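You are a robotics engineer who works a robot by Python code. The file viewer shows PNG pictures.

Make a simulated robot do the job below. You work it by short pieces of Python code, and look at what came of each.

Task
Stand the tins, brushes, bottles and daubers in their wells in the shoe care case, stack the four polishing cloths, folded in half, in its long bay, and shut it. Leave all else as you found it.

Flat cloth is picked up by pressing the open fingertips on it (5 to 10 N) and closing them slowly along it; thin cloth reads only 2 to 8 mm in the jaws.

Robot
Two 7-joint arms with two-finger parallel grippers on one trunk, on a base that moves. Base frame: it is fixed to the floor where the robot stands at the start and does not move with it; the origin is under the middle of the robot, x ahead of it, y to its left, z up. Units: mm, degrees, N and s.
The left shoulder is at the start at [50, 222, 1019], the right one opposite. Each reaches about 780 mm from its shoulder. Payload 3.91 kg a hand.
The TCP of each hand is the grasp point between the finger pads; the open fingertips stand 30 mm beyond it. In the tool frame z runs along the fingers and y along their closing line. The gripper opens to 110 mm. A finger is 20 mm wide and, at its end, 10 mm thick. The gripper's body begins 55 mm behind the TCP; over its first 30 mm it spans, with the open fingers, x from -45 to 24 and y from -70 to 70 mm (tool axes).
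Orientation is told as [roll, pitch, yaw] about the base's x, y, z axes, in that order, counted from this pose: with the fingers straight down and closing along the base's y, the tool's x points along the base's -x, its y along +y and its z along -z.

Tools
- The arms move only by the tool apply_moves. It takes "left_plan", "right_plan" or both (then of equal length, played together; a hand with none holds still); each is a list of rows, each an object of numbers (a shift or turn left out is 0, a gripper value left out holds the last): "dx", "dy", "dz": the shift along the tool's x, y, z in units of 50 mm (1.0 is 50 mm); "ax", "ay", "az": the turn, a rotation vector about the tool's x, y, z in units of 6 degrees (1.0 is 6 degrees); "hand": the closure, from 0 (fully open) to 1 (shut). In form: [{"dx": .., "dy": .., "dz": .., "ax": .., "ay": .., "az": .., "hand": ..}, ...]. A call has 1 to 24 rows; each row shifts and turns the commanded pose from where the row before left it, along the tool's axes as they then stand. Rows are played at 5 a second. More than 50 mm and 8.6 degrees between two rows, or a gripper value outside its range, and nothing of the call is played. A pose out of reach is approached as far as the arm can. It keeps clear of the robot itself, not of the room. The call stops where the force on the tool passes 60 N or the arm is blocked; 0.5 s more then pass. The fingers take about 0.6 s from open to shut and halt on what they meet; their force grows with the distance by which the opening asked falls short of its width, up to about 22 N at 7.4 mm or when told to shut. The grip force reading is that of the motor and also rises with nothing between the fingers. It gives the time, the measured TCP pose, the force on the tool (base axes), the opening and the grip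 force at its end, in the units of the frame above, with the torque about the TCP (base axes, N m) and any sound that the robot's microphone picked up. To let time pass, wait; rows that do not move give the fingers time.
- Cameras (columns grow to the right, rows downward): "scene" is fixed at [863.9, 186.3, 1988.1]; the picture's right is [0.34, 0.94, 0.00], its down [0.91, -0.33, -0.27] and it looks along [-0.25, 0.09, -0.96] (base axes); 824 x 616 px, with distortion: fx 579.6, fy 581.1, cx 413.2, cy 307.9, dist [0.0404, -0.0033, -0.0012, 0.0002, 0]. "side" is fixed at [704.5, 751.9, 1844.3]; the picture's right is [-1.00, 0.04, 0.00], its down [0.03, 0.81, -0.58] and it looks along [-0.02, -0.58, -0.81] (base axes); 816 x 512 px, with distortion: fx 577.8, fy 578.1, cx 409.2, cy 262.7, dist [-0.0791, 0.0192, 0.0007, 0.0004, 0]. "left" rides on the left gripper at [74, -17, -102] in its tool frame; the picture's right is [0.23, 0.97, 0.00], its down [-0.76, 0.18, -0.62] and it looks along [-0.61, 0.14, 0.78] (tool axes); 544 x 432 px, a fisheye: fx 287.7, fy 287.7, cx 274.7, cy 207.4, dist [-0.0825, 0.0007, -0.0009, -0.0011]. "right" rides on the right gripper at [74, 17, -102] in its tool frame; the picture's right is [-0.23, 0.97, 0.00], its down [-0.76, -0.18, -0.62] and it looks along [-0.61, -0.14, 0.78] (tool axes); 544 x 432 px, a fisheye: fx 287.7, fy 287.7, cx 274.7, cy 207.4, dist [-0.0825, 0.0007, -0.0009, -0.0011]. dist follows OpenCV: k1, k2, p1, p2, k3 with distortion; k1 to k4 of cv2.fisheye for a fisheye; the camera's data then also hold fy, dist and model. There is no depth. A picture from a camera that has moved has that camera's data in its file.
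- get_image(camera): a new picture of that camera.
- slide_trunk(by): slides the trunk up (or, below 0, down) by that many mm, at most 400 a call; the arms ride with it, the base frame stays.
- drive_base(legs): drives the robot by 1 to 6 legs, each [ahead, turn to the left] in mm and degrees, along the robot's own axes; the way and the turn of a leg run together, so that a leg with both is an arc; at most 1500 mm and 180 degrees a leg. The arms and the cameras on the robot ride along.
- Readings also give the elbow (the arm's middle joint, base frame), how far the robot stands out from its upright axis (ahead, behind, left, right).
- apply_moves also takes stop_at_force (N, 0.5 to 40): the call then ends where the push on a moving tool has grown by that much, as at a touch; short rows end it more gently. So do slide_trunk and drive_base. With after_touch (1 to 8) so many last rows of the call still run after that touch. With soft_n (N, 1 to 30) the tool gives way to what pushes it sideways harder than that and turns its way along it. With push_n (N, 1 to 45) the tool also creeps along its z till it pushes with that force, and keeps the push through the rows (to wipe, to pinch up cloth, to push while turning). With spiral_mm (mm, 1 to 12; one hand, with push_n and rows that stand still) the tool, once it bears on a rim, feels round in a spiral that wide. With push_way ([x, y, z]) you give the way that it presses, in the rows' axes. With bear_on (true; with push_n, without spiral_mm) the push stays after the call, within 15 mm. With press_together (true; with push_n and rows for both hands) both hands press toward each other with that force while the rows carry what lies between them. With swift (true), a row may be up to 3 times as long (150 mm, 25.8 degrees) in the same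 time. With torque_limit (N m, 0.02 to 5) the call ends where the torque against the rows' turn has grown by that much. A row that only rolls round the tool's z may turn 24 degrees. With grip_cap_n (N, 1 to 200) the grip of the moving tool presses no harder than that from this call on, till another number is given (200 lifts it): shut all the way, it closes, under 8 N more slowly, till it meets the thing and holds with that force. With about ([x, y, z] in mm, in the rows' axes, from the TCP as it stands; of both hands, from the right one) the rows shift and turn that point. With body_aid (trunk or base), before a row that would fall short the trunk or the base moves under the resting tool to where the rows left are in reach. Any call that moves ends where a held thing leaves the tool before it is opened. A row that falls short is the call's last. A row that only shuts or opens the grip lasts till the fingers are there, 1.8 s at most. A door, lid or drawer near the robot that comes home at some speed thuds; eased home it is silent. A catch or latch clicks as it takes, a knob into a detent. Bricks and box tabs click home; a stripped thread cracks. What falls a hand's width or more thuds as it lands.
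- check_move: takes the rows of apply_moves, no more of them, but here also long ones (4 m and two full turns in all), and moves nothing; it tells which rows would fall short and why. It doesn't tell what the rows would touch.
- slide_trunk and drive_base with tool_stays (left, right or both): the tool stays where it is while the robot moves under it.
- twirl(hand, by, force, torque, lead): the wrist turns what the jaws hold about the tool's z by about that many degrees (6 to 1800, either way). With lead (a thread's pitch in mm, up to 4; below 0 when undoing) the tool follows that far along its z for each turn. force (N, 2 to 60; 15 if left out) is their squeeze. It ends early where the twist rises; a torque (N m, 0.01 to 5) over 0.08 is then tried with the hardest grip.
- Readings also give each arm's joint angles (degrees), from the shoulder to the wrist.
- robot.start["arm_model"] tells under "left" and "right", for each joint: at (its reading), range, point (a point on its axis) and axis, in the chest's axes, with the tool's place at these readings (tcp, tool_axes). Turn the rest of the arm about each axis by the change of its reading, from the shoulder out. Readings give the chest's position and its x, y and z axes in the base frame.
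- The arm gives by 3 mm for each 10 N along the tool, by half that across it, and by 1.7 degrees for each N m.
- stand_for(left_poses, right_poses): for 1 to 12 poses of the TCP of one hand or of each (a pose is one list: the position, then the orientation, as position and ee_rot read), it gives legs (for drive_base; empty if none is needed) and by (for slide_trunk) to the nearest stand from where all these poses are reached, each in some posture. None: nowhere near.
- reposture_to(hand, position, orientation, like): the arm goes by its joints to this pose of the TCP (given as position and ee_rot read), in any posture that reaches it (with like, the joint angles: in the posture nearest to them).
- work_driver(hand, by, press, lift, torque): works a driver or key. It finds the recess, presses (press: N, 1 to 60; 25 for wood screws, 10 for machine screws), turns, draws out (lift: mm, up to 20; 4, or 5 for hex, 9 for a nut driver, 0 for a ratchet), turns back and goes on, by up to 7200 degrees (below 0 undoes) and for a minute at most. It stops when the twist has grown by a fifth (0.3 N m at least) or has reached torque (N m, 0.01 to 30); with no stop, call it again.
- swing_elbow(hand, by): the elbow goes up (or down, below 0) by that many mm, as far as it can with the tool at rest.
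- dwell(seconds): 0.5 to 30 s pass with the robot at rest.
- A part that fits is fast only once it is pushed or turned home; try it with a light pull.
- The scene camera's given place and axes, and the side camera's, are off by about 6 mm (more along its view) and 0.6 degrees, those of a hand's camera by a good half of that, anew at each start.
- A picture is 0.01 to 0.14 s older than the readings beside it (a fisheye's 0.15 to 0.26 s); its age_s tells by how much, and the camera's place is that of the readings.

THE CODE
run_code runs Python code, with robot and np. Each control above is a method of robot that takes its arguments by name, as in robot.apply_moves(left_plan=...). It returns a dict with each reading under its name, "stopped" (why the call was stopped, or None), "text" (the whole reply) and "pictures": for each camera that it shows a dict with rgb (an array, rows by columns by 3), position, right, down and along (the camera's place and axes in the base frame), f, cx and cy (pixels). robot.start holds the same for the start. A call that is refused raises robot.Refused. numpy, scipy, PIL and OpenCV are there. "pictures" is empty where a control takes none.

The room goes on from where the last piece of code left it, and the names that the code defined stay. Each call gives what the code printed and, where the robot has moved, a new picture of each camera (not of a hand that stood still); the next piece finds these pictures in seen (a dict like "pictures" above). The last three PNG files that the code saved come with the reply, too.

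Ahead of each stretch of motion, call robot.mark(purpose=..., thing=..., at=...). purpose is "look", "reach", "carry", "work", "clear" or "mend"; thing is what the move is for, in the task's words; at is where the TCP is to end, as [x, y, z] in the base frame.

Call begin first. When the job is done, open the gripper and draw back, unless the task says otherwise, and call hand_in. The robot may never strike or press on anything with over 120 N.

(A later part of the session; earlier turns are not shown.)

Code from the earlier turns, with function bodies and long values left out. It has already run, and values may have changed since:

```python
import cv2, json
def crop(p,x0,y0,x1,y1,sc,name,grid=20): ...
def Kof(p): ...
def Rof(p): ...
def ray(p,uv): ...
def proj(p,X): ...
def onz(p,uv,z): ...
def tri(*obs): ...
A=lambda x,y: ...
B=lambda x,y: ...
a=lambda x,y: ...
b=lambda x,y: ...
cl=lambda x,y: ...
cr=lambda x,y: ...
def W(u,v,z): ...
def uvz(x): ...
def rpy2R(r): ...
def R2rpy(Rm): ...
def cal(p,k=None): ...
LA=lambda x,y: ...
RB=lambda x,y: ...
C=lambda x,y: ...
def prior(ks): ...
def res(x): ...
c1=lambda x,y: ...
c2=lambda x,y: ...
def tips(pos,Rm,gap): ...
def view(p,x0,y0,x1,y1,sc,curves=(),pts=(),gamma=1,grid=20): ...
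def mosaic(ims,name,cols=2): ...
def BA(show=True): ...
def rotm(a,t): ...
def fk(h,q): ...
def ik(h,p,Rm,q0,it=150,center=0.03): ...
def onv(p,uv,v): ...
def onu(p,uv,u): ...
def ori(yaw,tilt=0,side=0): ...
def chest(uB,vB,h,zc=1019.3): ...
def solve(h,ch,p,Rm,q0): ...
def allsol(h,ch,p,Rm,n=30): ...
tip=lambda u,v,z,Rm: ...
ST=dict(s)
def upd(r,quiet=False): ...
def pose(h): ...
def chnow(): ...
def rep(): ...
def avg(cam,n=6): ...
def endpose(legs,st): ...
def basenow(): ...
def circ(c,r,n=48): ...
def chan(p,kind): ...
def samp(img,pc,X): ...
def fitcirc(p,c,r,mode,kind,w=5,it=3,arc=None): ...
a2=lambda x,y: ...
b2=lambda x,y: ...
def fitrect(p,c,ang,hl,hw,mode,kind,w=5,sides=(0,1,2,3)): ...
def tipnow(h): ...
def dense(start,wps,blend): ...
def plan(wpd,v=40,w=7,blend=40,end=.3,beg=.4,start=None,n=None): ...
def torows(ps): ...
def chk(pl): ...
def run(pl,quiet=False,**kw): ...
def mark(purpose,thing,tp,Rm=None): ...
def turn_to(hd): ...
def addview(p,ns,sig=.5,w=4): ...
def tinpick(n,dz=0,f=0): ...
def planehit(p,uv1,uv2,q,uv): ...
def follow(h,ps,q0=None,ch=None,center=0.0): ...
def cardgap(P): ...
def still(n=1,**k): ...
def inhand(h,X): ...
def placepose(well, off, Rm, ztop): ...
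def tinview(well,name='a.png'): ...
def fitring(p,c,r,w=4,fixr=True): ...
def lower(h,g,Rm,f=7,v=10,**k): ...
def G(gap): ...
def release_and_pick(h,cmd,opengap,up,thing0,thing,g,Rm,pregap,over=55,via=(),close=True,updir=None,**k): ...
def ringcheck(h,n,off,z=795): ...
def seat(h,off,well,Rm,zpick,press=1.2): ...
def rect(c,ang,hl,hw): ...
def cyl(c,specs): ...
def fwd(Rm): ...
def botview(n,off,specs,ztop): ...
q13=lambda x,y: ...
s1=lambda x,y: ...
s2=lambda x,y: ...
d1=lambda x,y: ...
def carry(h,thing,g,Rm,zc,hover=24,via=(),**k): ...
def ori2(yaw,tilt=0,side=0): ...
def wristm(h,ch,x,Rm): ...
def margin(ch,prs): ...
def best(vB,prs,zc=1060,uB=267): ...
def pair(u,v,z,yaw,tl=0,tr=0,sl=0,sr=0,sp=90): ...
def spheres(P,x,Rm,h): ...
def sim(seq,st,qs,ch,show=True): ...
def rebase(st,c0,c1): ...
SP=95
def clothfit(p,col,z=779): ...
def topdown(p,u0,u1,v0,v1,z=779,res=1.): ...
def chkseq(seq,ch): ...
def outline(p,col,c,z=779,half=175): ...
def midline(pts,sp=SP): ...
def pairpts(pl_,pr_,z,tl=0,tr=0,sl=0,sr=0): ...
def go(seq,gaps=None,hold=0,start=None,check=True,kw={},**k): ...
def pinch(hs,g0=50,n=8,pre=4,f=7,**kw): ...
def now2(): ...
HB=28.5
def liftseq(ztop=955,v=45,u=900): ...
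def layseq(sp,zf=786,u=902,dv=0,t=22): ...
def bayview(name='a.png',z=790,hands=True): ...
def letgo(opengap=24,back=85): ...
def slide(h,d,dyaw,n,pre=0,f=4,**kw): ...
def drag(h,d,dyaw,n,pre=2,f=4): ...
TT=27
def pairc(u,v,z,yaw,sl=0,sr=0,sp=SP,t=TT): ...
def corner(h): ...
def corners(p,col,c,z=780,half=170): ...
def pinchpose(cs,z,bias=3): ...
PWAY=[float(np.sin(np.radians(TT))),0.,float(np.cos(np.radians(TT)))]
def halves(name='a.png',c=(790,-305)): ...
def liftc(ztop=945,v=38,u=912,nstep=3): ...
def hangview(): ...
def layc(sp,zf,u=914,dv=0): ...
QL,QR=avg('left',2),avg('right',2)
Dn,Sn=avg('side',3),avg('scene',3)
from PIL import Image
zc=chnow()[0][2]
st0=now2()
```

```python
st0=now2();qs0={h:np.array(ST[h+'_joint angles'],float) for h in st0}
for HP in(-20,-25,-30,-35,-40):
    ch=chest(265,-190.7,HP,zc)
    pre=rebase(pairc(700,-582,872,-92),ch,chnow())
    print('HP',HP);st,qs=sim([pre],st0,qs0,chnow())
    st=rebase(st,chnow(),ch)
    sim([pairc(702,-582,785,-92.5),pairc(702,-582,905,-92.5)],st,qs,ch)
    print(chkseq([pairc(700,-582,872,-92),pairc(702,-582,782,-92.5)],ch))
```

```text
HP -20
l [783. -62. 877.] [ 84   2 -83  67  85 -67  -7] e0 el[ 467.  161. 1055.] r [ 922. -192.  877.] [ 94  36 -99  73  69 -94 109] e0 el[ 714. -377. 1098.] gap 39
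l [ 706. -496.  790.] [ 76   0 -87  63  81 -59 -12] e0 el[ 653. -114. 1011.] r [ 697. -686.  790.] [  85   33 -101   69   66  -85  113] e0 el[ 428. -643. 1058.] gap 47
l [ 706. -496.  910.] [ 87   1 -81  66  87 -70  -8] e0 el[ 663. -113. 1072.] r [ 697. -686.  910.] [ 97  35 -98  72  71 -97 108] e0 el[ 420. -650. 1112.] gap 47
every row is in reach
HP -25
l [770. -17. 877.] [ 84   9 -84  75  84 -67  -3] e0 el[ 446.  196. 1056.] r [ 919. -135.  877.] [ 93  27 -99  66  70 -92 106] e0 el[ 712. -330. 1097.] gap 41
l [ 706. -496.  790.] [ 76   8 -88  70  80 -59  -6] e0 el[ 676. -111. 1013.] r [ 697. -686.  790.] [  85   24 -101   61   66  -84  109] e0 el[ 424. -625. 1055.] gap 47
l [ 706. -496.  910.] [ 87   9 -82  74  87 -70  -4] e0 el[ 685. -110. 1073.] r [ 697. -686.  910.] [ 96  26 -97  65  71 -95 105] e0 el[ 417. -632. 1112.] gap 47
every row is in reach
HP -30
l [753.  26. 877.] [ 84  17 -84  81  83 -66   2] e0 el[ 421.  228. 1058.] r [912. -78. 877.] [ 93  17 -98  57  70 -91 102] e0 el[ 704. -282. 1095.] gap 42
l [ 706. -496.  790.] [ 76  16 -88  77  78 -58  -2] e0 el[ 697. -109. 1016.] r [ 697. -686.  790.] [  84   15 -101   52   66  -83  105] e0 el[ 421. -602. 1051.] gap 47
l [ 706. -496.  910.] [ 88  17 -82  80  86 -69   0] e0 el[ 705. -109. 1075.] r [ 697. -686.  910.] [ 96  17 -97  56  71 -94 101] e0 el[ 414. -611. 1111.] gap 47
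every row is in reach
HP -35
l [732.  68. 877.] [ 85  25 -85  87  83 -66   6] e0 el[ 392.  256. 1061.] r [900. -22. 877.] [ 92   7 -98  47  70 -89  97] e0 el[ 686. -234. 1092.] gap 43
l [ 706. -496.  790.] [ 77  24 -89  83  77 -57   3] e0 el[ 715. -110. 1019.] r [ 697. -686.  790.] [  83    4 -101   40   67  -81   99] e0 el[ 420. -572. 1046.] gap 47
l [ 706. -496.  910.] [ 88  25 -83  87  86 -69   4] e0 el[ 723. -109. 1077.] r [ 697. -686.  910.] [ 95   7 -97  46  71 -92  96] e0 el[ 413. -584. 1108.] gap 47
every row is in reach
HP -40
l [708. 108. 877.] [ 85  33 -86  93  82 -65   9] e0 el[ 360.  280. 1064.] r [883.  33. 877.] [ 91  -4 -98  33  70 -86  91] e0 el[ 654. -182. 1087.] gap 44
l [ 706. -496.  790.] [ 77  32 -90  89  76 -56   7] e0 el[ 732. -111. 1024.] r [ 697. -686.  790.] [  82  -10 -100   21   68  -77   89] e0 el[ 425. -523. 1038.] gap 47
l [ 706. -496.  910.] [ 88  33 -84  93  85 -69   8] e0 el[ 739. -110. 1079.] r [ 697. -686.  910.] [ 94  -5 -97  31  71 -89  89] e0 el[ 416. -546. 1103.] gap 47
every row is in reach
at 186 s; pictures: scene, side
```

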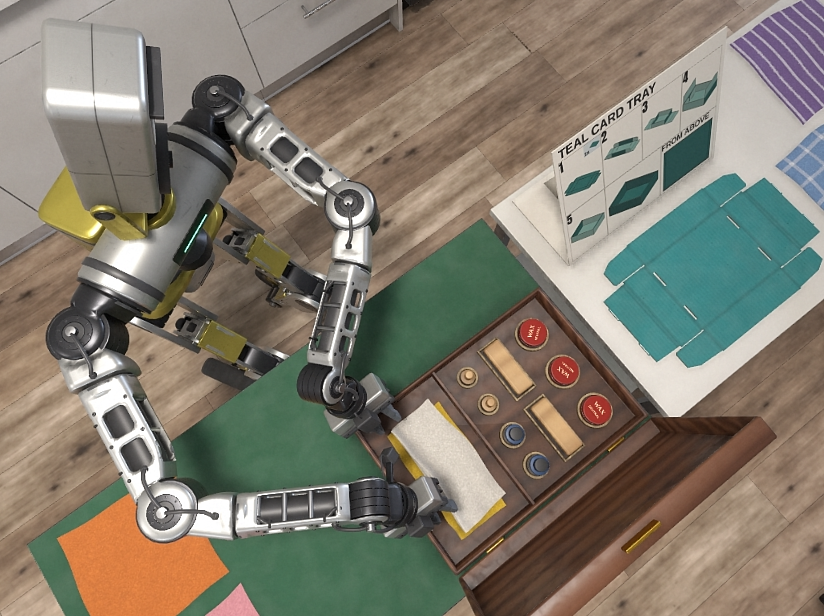

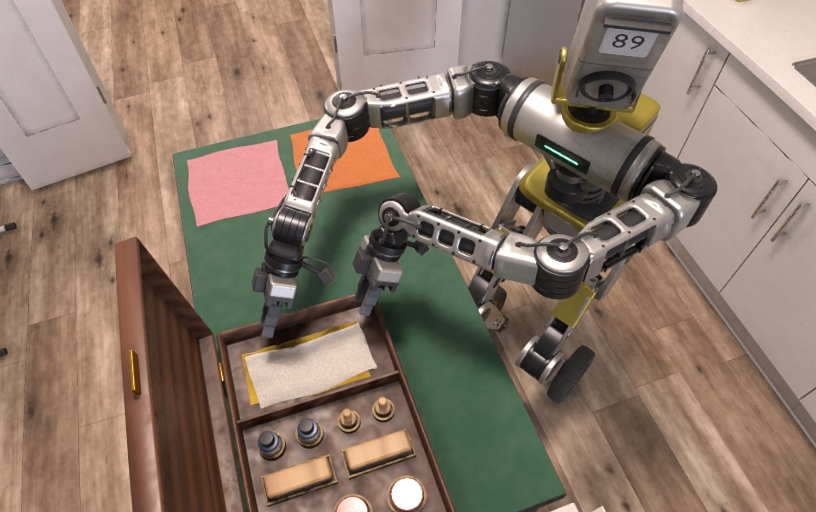

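```python
HP=-22;G0=56
PW=pairc(702,-582,785.5,-92.5)
mark('reach','orange polishing cloth',*PW['right'])
pre=rebase(pairc(698,-582,872,-92.5),chest(265,-190.7,HP,zc),chnow())
r=go([pre],gaps=[G0],v=34,w=8)
r=turn_to(HP)
QL,QR,Dn,Sn=avg('left',2),avg('right',2),avg('side',2),avg('scene',2)
c=(700,-582)
mosaic([topdown(p,c[0]-160,c[0]+160,c[1]-160,c[1]+160,780,.7)[0] for p in(QL,QR,Dn,Sn)],'a.png',2)
```

```text
>> ["left joints allow a turn about the tool's z of: [160.0, -180.0]", "right joints allow a turn about the tool's z of: [60.0, -280.0]", 'stops so far: 1']
t 188.5 stopped None | chest [ 265.1 -190.7 1084.3] head 28.84 [309.4, -102.5, 45.9]
  left tip [777.  -45.  876.2] rpy [0.1, -27.4, -24.5] F [ 1.4 -1.2 -0.2] gap 56.2 gf 0.0 q [ 84   5 -84  71  85 -66  -5] el [ 458.  178. 1057.]
  right tip [ 919.4 -171.1  876.6] rpy [0.0, -26.9, -25.0] F [-0.5  0.7 -1.9] gap 55.8 gf 0.0 q [ 94  32 -99  71  70 -94 109] el [ 714. -360. 1098.]
t 191.2 stopped None | chest [ 265.3 -190.5 1084.3] head -21.8 [307.5, -106.8, -5.1]
  left tip [ 703.4 -493.8  876.2] rpy [0.1, -27.4, -75.1] F [ 0.1 -1.5 -0.5] gap 56.2 gf 0.1 q [ 84   5 -84  71  85 -66  -5] el [ 672. -106. 1057.]
  right tip [ 696.  -683.3  876. ] rpy [0.0, -26.9, -75.5] F [-1.2  0.7 -0.7] gap 55.8 gf 0.1 q [ 94  32 -98  71  70 -94 109] el [ 419. -645. 1097.]
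at 191 s; pictures: scene, right, left, side, a.png
```

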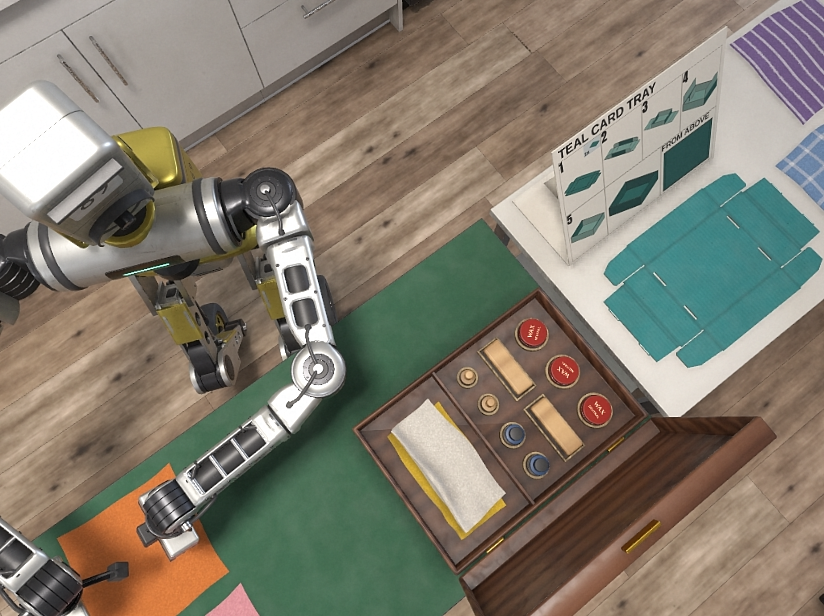

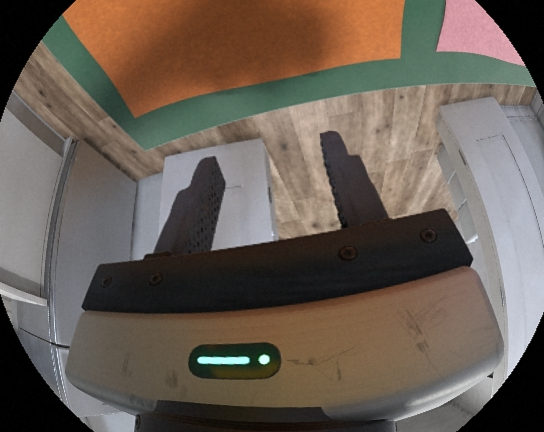

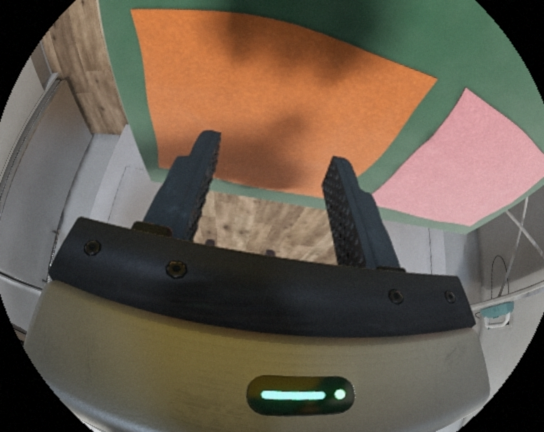

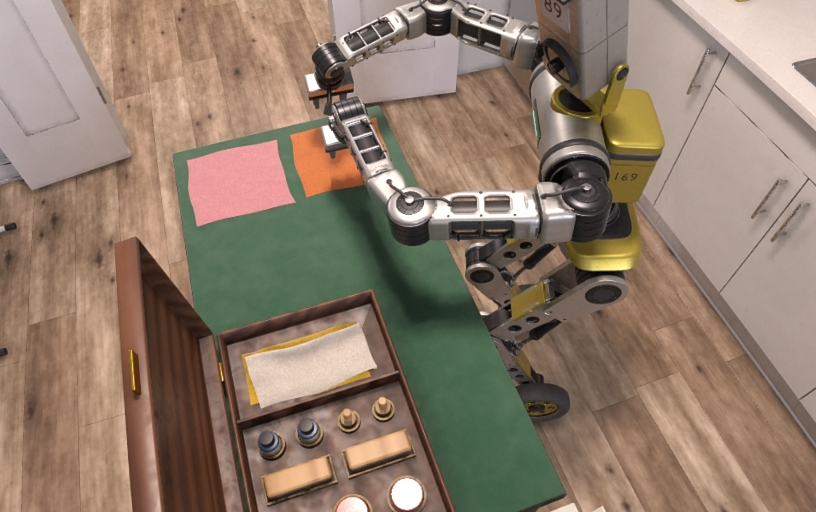

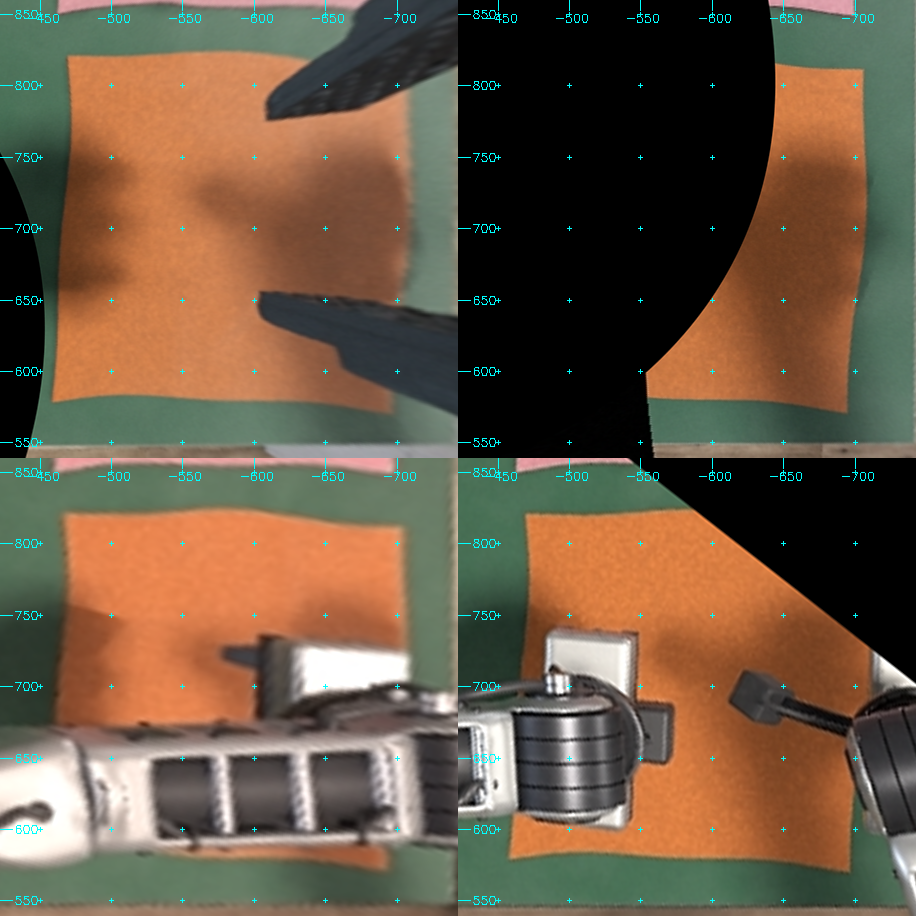

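```python
PW=pairc(700,-587.5,785.5,-92.3)
mark('reach','orange polishing cloth',*PW['right'])
r=go([PW],v=30)
mark('work','orange polishing cloth',*PW['right'])
r=pinch(('left','right'),g0=G0,n=7,pre=4,push_way=PWAY)
halves(c=(700,-587))
```

```text
>> ["left joints allow a turn about the tool's z of: [160.0, -180.0]", "right joints allow a turn about the tool's z of: [60.0, -280.0]", 'stops so far: 1']
t 192.6 stopped None | chest [ 265.1 -190.7 1084.3] head -21.81 [307.5, -106.9, -5.1]
  left tip [ 703.1 -501.1  789.6] rpy [0.4, -26.9, -75.3] F [ 0.7 -0.5  1. ] gap 56.2 gf 0.0 q [ 76   2 -87  65  80 -59  -9] el [ 659. -118. 1011.]
  right tip [ 695.5 -691.3  789.4] rpy [0.0, -26.9, -75.5] F [-1.9 -0.4 -1.3] gap 55.8 gf 0.2 q [  84   31 -100   66   64  -85  111] el [ 423. -640. 1053.]
  >> ['left_mean force: [0.4, -0.28, 6.4]', 'right_mean force: [-2.01, -0.73, 6.4]', "left joints allow a turn about the tool's z of: [160.0, -200.0]", "right joints allow a turn about the tool's z of: [60.0, -280.0]", 'stops so far: 1']
t 200.1 stopped None | chest [ 264.  -189.8 1084.3] head -21.81 [307.5, -106.9, -5.1]
  left tip [ 702.9 -501.9  785.6] rpy [0.3, -27.4, -75.5] F [ 0.5 -1.2  5.7] gap 2.7 gf 22.3 q [ 75   2 -87  64  79 -58 -10] el [ 658. -118. 1007.]
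  right tip [ 695.2 -691.5  785.8] rpy [0.4, -27.5, -75.7] F [-2.5  0.7  8.3] gap 7.0 gf 2.6 q [ 83  31 -99  66  63 -85 111] el [ 424. -639. 1050.]
[ 703.3 -493.   781. ] [ 695.7 -682.6  781.2]
at 200 s; pictures: scene, right, left, side, a.png
```

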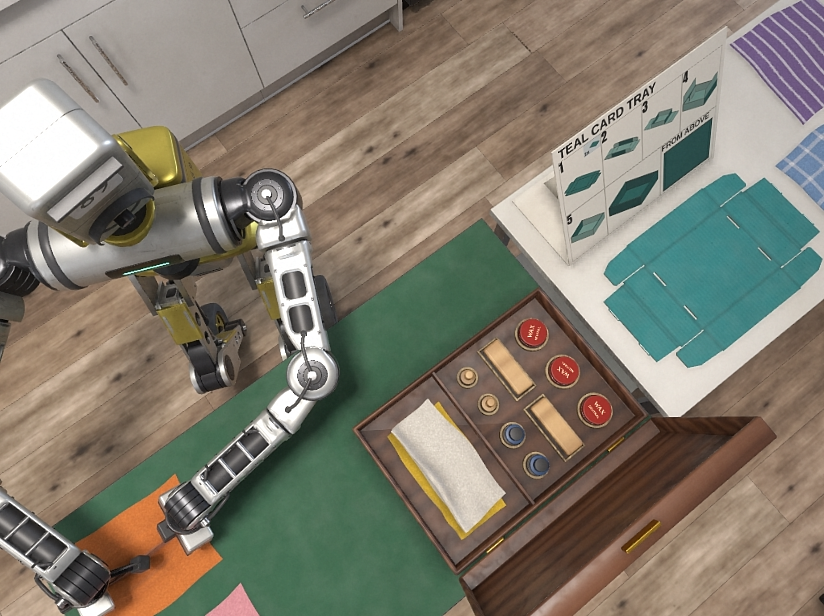

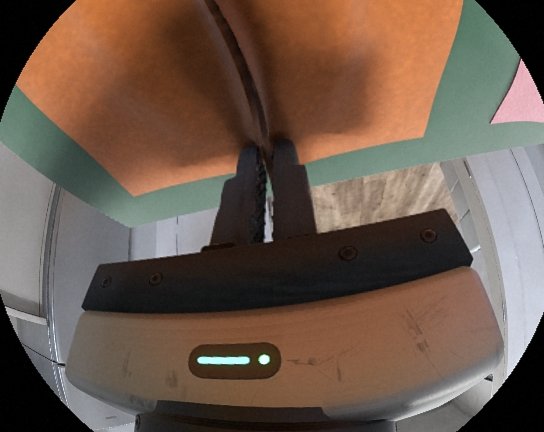

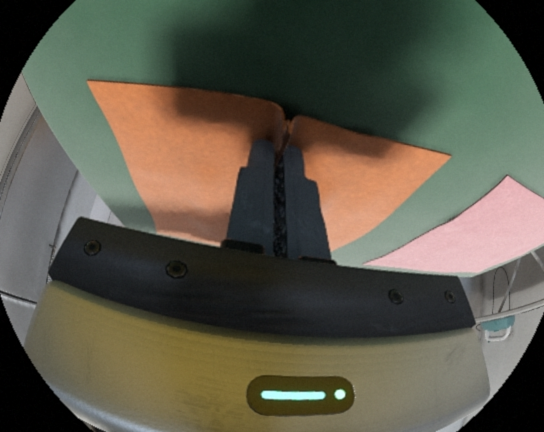

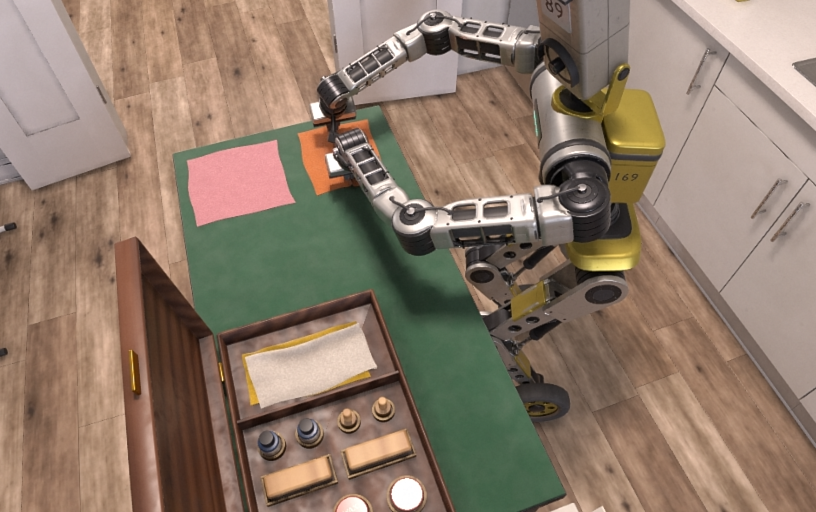

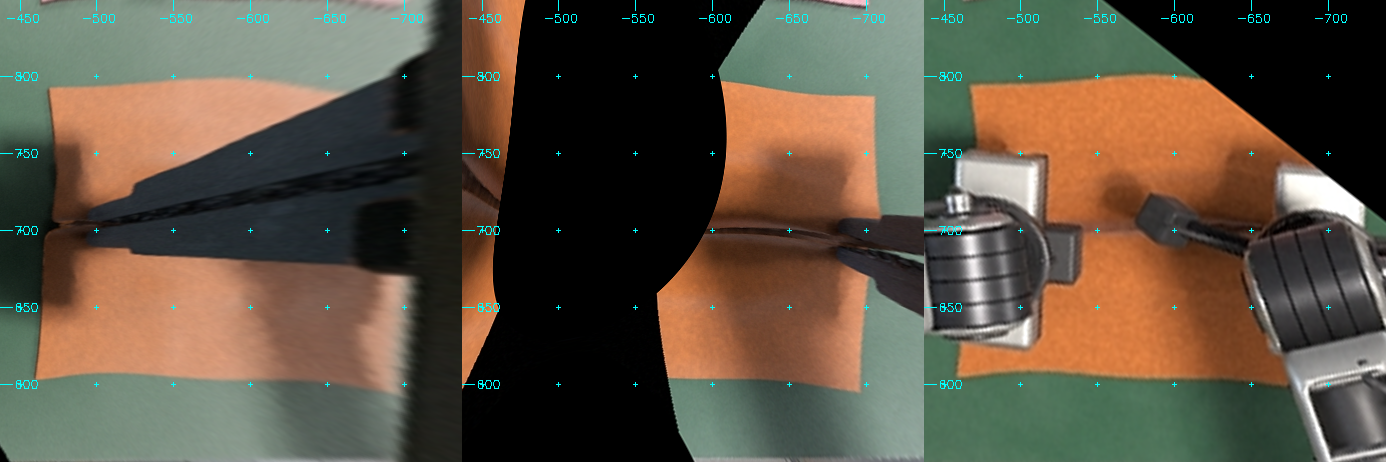

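```python
QL,QR=avg('left',3),avg('right',3)
r=upd(robot.get_image(camera='right'))
print(r['text'][:1500])
mosaic([view(QL,200,70,360,200,5,gamma=.7),view(QR,170,40,330,200,4.06,gamma=.7)],'a.png')
```

```text
t 200.1 stopped None | chest [ 264.  -189.8 1084.3] head -21.81 [307.5, -106.9, -5.1]
  left tip [ 702.9 -501.9  785.6] rpy [0.3, -27.4, -75.5] F [ 0.5 -1.2  5.7] gap 2.7 gf 22.3 q [ 75   2 -87  64  79 -58 -10] el [ 658. -118. 1007.]
  right tip [ 695.2 -691.5  785.8] rpy [0.4, -27.5, -75.7] F [-2.5  0.7  8.3] gap 7.0 gf 2.6 q [ 83  31 -99  66  63 -85 111] el [ 424. -639. 1050.]
taken
at 200 s; pictures: a.png
```

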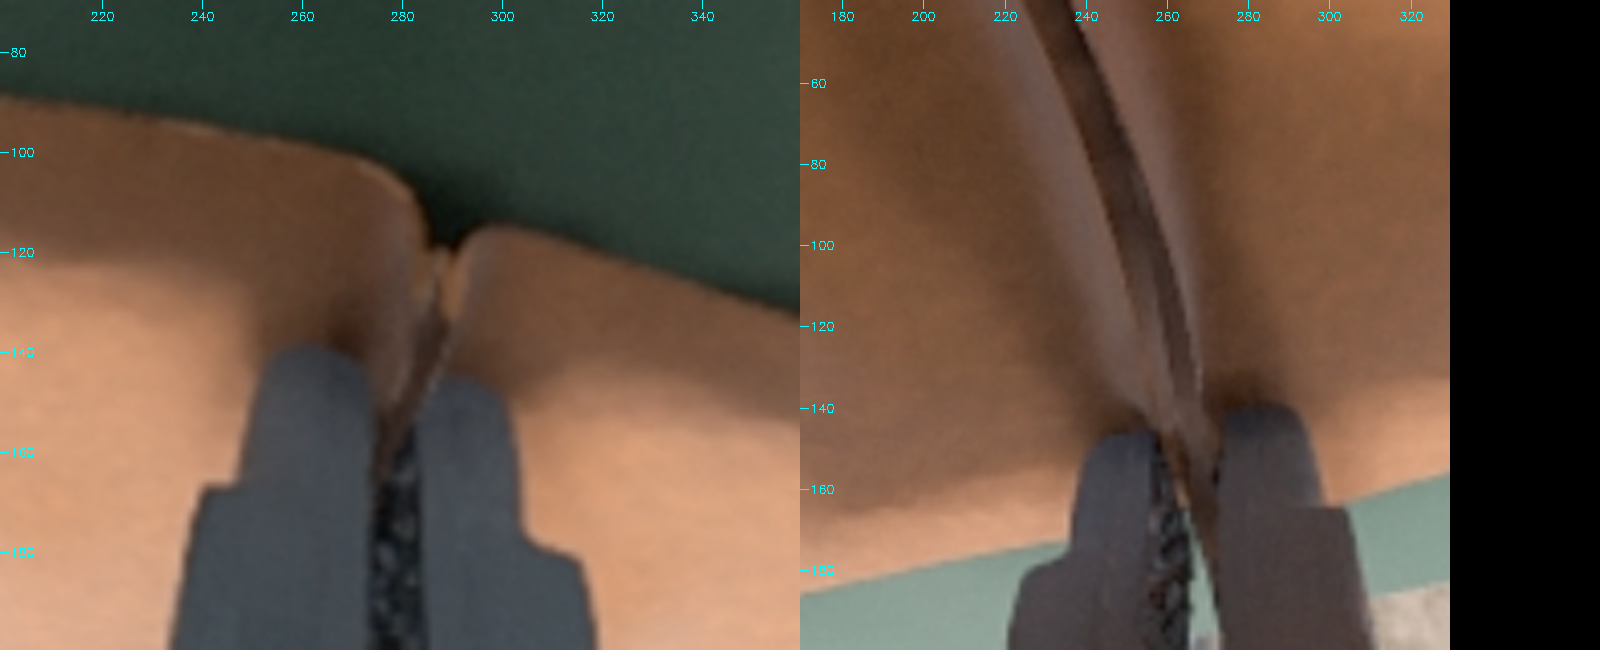

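```python
r=upd(robot.dwell(seconds=.5))
if ST['right_finger_gap']<4.5 and ST['right_gripper_force']>6:
    seq,sp=liftc();print(sp,[uvz(s_['right'][0]).round() for s_ in seq])
    mark('carry','orange polishing cloth',*layc(sp,799)[-1]['right'])
    r=go(seq,v=30,w=6,blend=35)
    if r is not None and not r['stopped'] and ST['left_finger_gap']>1 :
        r=turn_to(HB);hangview()
```

```text
t 200.6 stopped None | chest [ 264.  -189.8 1084.4] head -21.81 [307.5, -106.9, -5.1]
  left tip [ 702.9 -501.9  785.5] rpy [0.3, -27.5, -75.5] F [ 0.4 -0.5  6.8] gap 2.7 gf 21.7 q [ 75   2 -87  64  79 -58 -10] el [ 658. -119. 1007.]
  right tip [ 695.3 -691.5  785.8] rpy [0.5, -27.5, -75.7] F [-2.3  0.2  7.9] gap 7.0 gf 2.8 q [ 83  31 -99  66  63 -85 111] el [ 424. -639. 1049.]
at 201 s; pictures: scene, side
```

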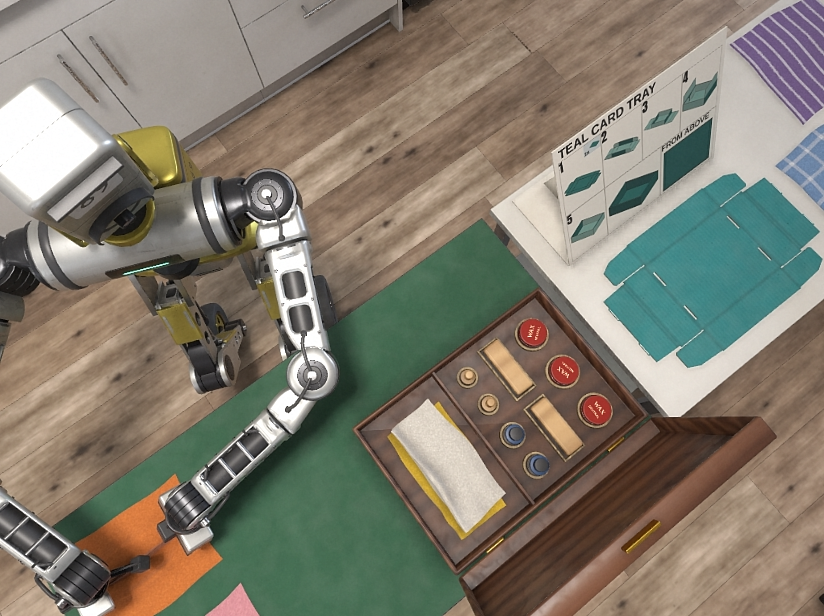

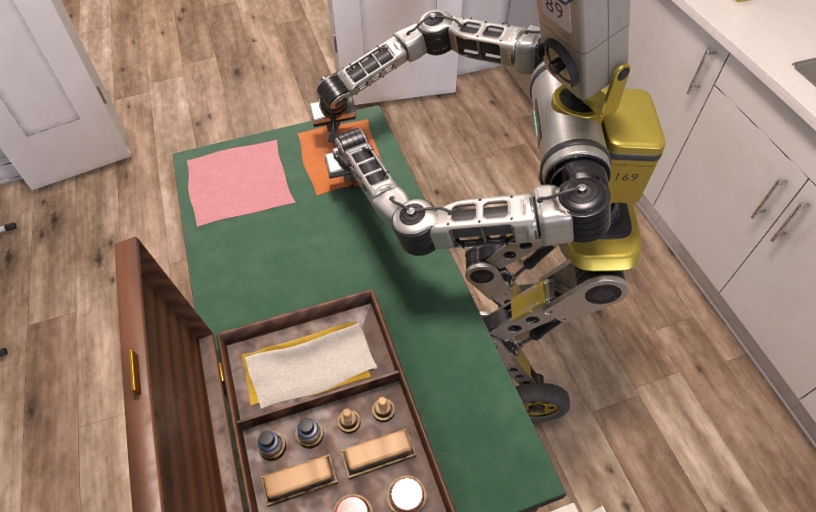

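```python
print(G(0),G(8))
mark('work','orange polishing cloth',*tipnow('right'))
r=run({'right':still(1,hand=1.0)})
print(r['text'])
```

```text
1.0 0.9272727272727272
  >> ['left_mean force: [0.45, -0.41, 6.84]', 'right_mean force: [-2.31, -0.45, 7.86]', "right joints allow a turn about the tool's z of: [60.0, -280.0]", 'stops so far: 1']
t 200.9 stopped None | chest [ 264.  -189.8 1084.4] head -21.81 [307.5, -106.9, -5.1]
  left tip [ 702.9 -501.9  785.5] rpy [0.3, -27.5, -75.5] F [ 0.3 -0.5  6.9] gap 2.7 gf 21.7 q [ 75   2 -87  64  79 -58 -10] el [ 658. -119. 1007.]
  right tip [ 695.3 -691.5  785.8] rpy [0.5, -27.5, -75.7] F [-2.3  0.2  7.8] gap 7.0 gf 2.5 q [ 83  31 -99  66  63 -85 111] el [ 424. -639. 1049.]
time_s: 200.9
left_position: [815.3, -261.1, 812.1]
left_ee_rot: [0.3, -27.5, -75.5]
left_ft_force: [0.4, -0.4, 6.9]
left_mean force: [0.45, -0.41, 6.84]
left_ft_torque: [0.14, 0.11, 0.08]
left_finger_gap: 2.7
left_gripper_force: 21.7
left_joint angles: [74.8, 2.2, -86.9, 64.2, 79.4, -58.5, -9.7]
left_elbow: [664.0, 79.0, 1007.0]
right_position: [863.4, -444.6, 812.4]
right_ee_rot: [0.5, -27.5, -75.7]
right_ft_force: [-2.3, -0.5, 7.8]
right_mean force: [-2.31, -0.45, 7.86]
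right_ft_torque: [-0.14, -0.01, 0.18]
right_finger_gap: 7.0
right_gripper_force: 2.5
right_joint angles: [83.2, 30.7, -99.2, 66.1, 63.3, -84.7, 111.1]
right_elbow: [592.0, -487.0, 1049.0]
right joints allow a turn about the tool's z of: [60.0, -280.0]
trunk travel left (down, up): [-326.0, 156.0]
robot x, y, heading: [307.5, -106.9, -5.1]
stands out: [630.0, 290.0, 290.0, 420.0]
chest position: [307.9, -104.3, 1084.4]
chest axes: [[0.9965, -0.0839, 0.0018], [0.0839, 0.9965, -0.0006], [-0.0018, 0.0007, 1.0]]
stops so far: 1
at 201 s; pictures: scene, side
```

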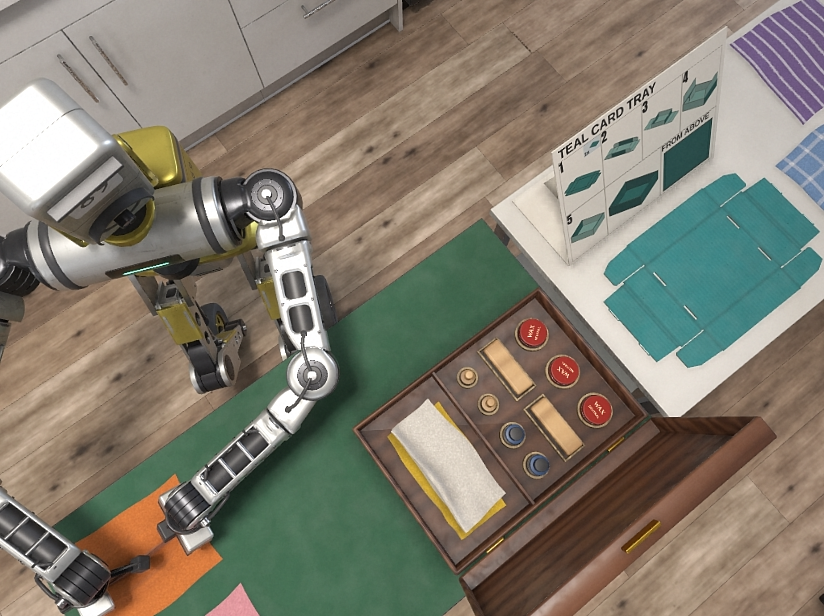

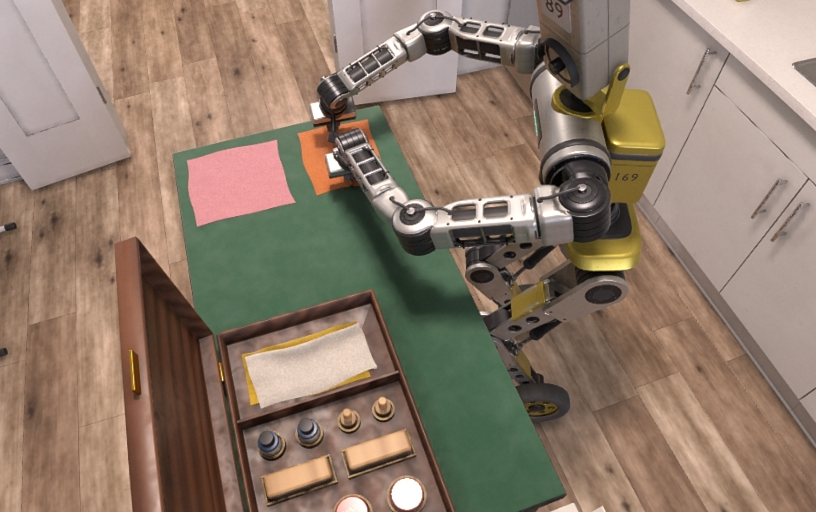

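```python
r=run({'right':still(1,hand=G(3.4))+still(1,hand=1.0)},grip_cap_n=200)
```

```text
>> ['left_mean force: [-0.57, 0.38, 7.76]', 'right_mean force: [-0.94, 0.14, -2.3]', "right joints allow a turn about the tool's z of: [60.0, -280.0]", 'stops so far: 1']
t 203.2 stopped None | chest [ 264.5 -190.1 1084.4] head -21.81 [307.5, -106.9, -5.1]
  left tip [ 702.9 -501.9  785.5] rpy [0.2, -27.4, -75.5] F [-0.4  0.1  7.5] gap 2.7 gf 22.0 q [ 75   2 -87  64  80 -59 -10] el [ 658. -118. 1007.]
  right tip [ 696.2 -691.3  785.9] rpy [0.1, -27.3, -75.5] F [-1.8  0.4 -0.8] gap 2.7 gf 21.7 q [ 83  30 -99  66  64 -85 111] el [ 425. -638. 1049.]
at 203 s; pictures: scene, right, side
```

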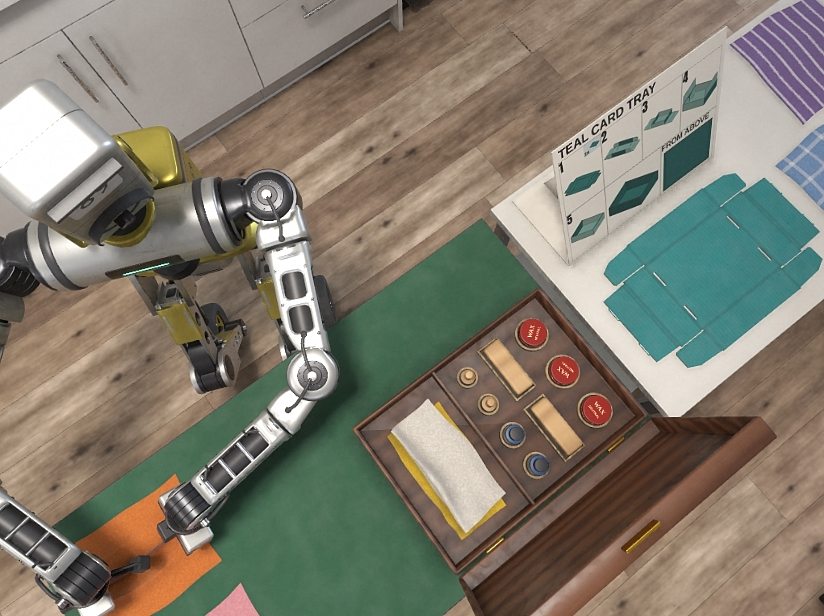

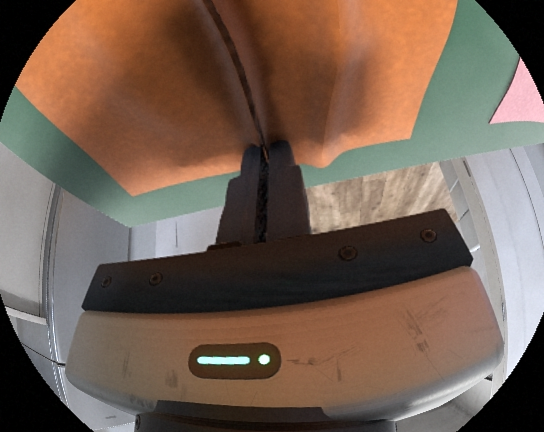

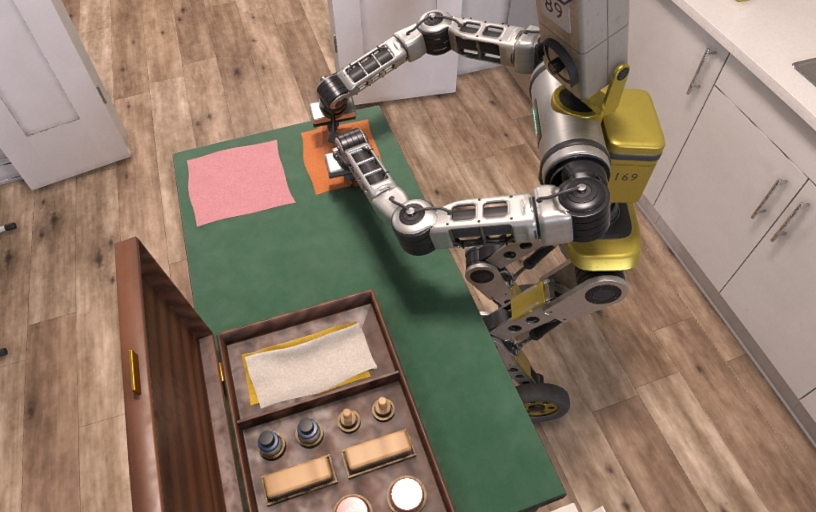

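```python
seq,sp=liftc();print(sp,[uvz(s_['right'][0]).round() for s_ in seq])
mark('carry','orange polishing cloth',*layc(sp,799)[-1]['right'])
r=go(seq,v=30,w=6,blend=35)
if r is not None and not r['stopped'] and min(ST['left_finger_gap'],ST['right_finger_gap'])>1 :
    r=turn_to(HB);hangview()
```

```text
94.74445229258599 [array([ 696., -691.,  906.]), array([ 770., -676.,  943.]), array([ 843., -655.,  949.]), array([ 914., -630.,  949.])]
  >> ["left joints allow a turn about the tool's z of: [200.0, -160.0]", "right joints allow a turn about the tool's z of: [120.0, -220.0]", 'stops so far: 1']
t 207.2 stopped None | chest [ 265.  -190.7 1085.2] head -21.81 [307.5, -106.9, -5.1]
  left tip [ 796.2 -483.2  944.3] rpy [11.4, -26.0, -39.1] F [-2.5 -0.8  0.2] gap 2.7 gf 21.8 q [ 95  -3 -87  58  70 -78  31] el [ 654. -147. 1112.]
  right tip [ 913.5 -629.8  942.6] rpy [34.9, -22.4, -48.7] F [-0.6  0.5 -3.6] gap 2.7 gf 22.2 q [ 89  12 -75  27  79 -55  50] el [ 489. -563. 1086.]
t 210.0 stopped None | chest [ 265.2 -190.9 1085.2] head 28.35 [307.4, -106.3, 45.2]
  left tip [829.4  29.9 944.6] rpy [11.4, -25.9, 11.5] F [-0.6 -1.2 -0.1] gap 2.7 gf 22.3 q [ 95  -3 -87  58  70 -78  32] el [ 481.  136. 1112.]
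  right tip [1018.1   25.4  942.2] rpy [35.2, -22.3, 1.2] F [-0.8  1.  -3.9] gap 2.7 gf 22.3 q [ 89  12 -75  27  79 -55  51] el [ 695. -259. 1085.]
[820.4  30.8 940.3] [1009.2   28.   938.4]
at 210 s; pictures: scene, right, left, side, a.png
```

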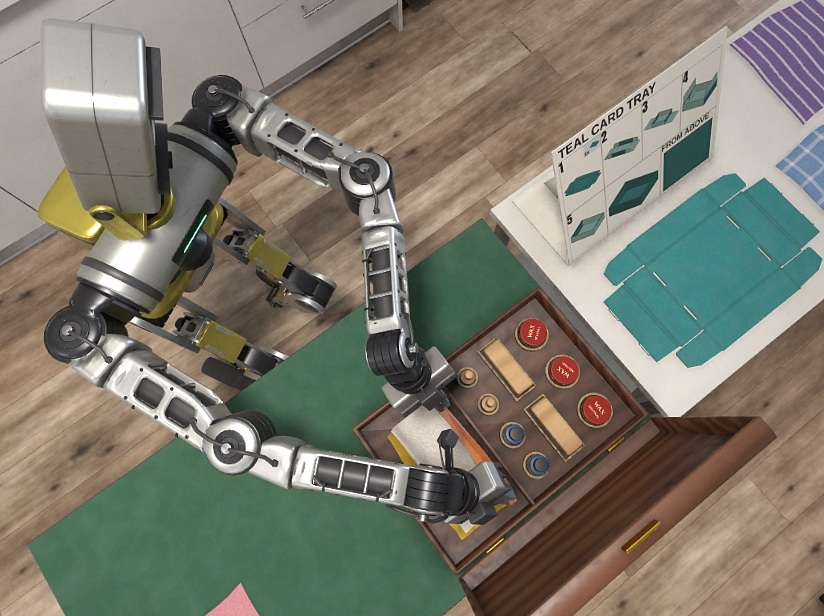

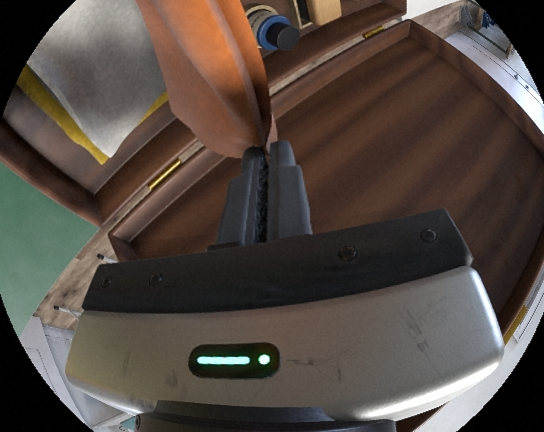

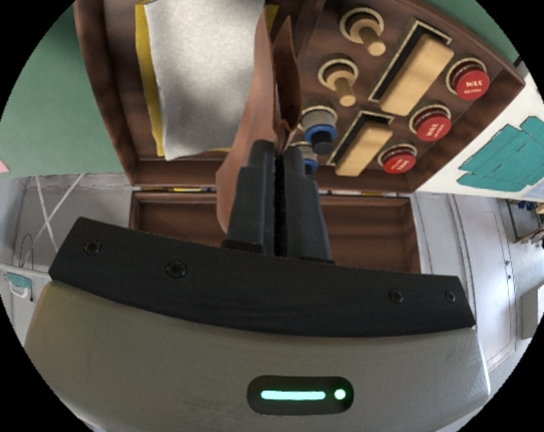

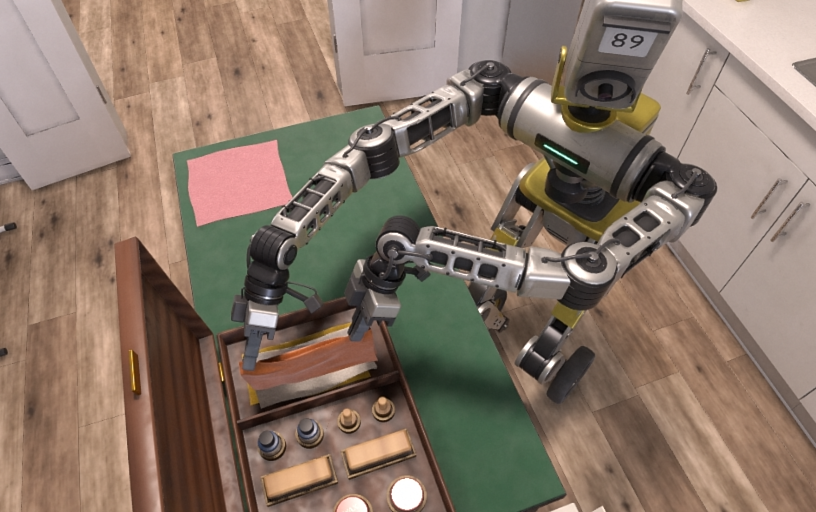

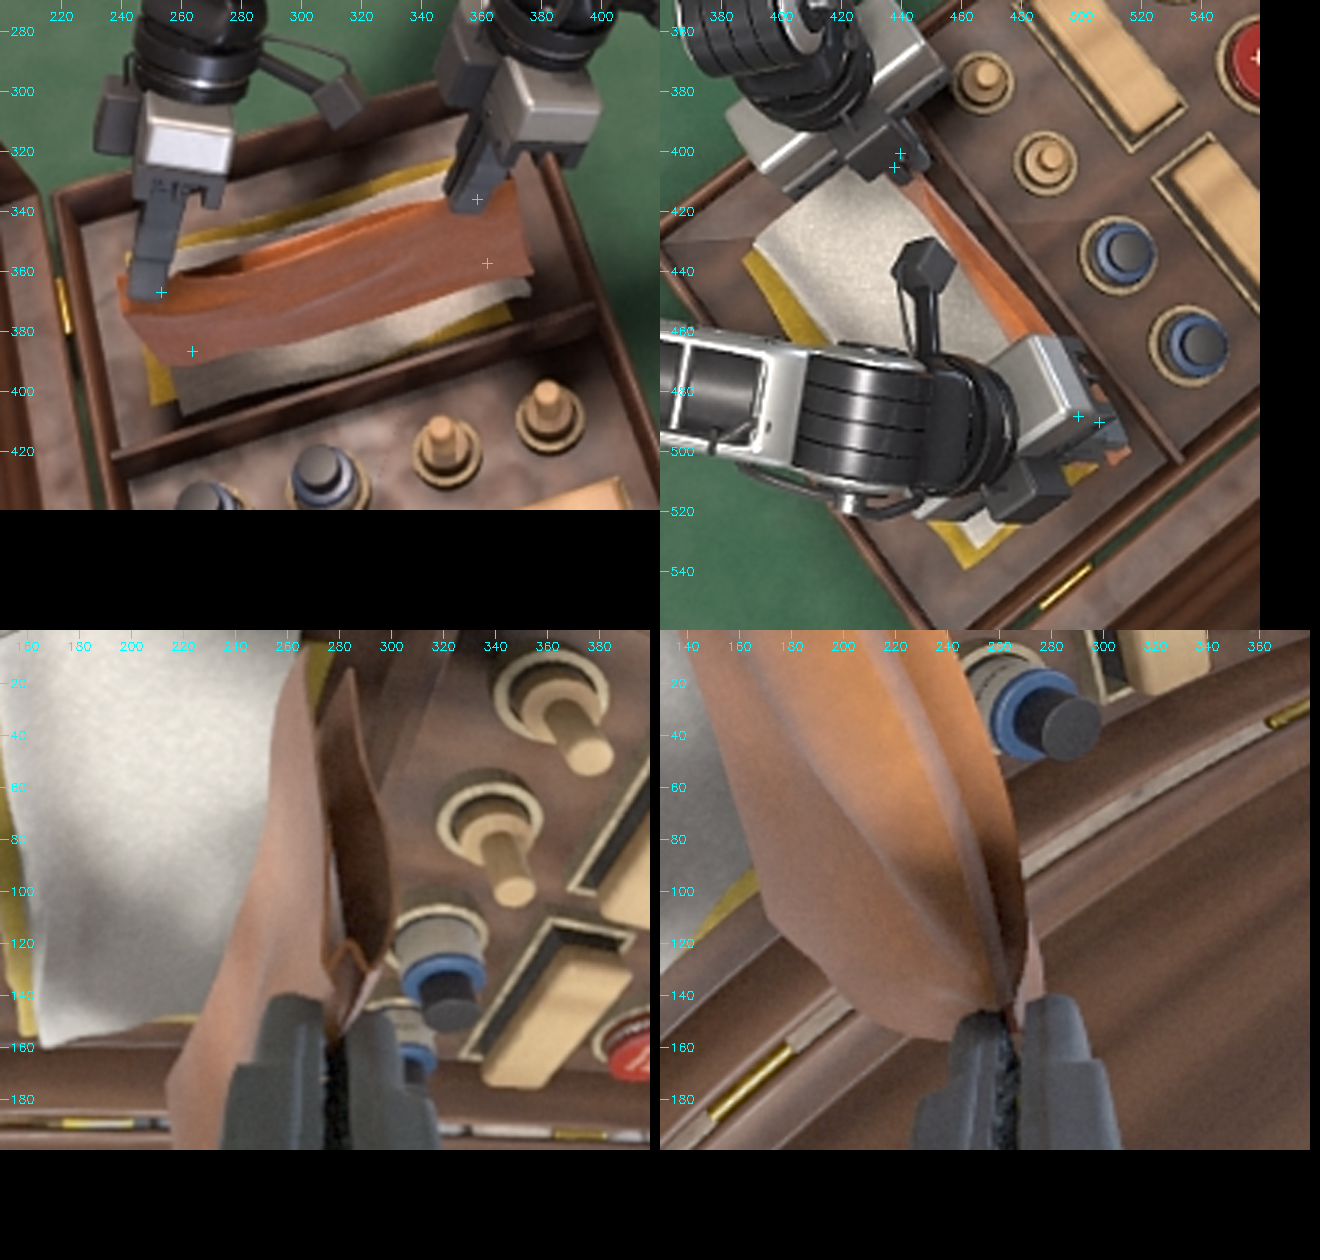

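```python
def layo(sp,zf,u=916,dv=0,ze=21):
    return [pairc(u,40+dv,zf+103,0,10,32,sp),pairc(u,12+dv,zf+83,0,12,30,sp),pairc(u,-26+dv,zf+52,0,14,28,sp),pairc(u,-55+dv,zf+ze,0,15,25,sp)]
L=layo(sp,799)
mark('carry','orange polishing cloth',*L[-1]['right'])
r=go(L,hold=1,v=16,blend=20)
QL,QR,Dn,Sn=avg('left',1),avg('right',1),avg('side',2),avg('scene',2);print(corner('left'),corner('right'))
mosaic([topdown(Dn,740,1100,-170,110,803,.55)[0],topdown(Sn,740,1100,-170,110,803,.55)[0]],'a.png')
```

```text
>> ["left joints allow a turn about the tool's z of: [220.0, -140.0]", "right joints allow a turn about the tool's z of: [120.0, -220.0]", 'stops so far: 1']
t 213.5 stopped None | chest [ 265.1 -190.7 1086. ] head 28.37 [307.4, -106.2, 45.2]
  left tip [830.3 -55.7 824.2] rpy [16.4, -26.2, 9.5] F [ 0.1 -0.9  0.7] gap 2.7 gf 21.9 q [ 84 -18 -97  50  59 -71  43] el [ 498.   62. 1052.]
  right tip [1019.4  -55.9  824.4] rpy [27.8, -24.2, 4.7] F [ 0.2  1.1 -3.3] gap 2.7 gf 21.8 q [ 77  26 -77  44  72 -50  54] el [ 705. -331. 1026.]
[821.4 -54.5 819.8] [1010.5  -53.9  820.3]
at 213 s; pictures: scene, right, left, side, a.png
```

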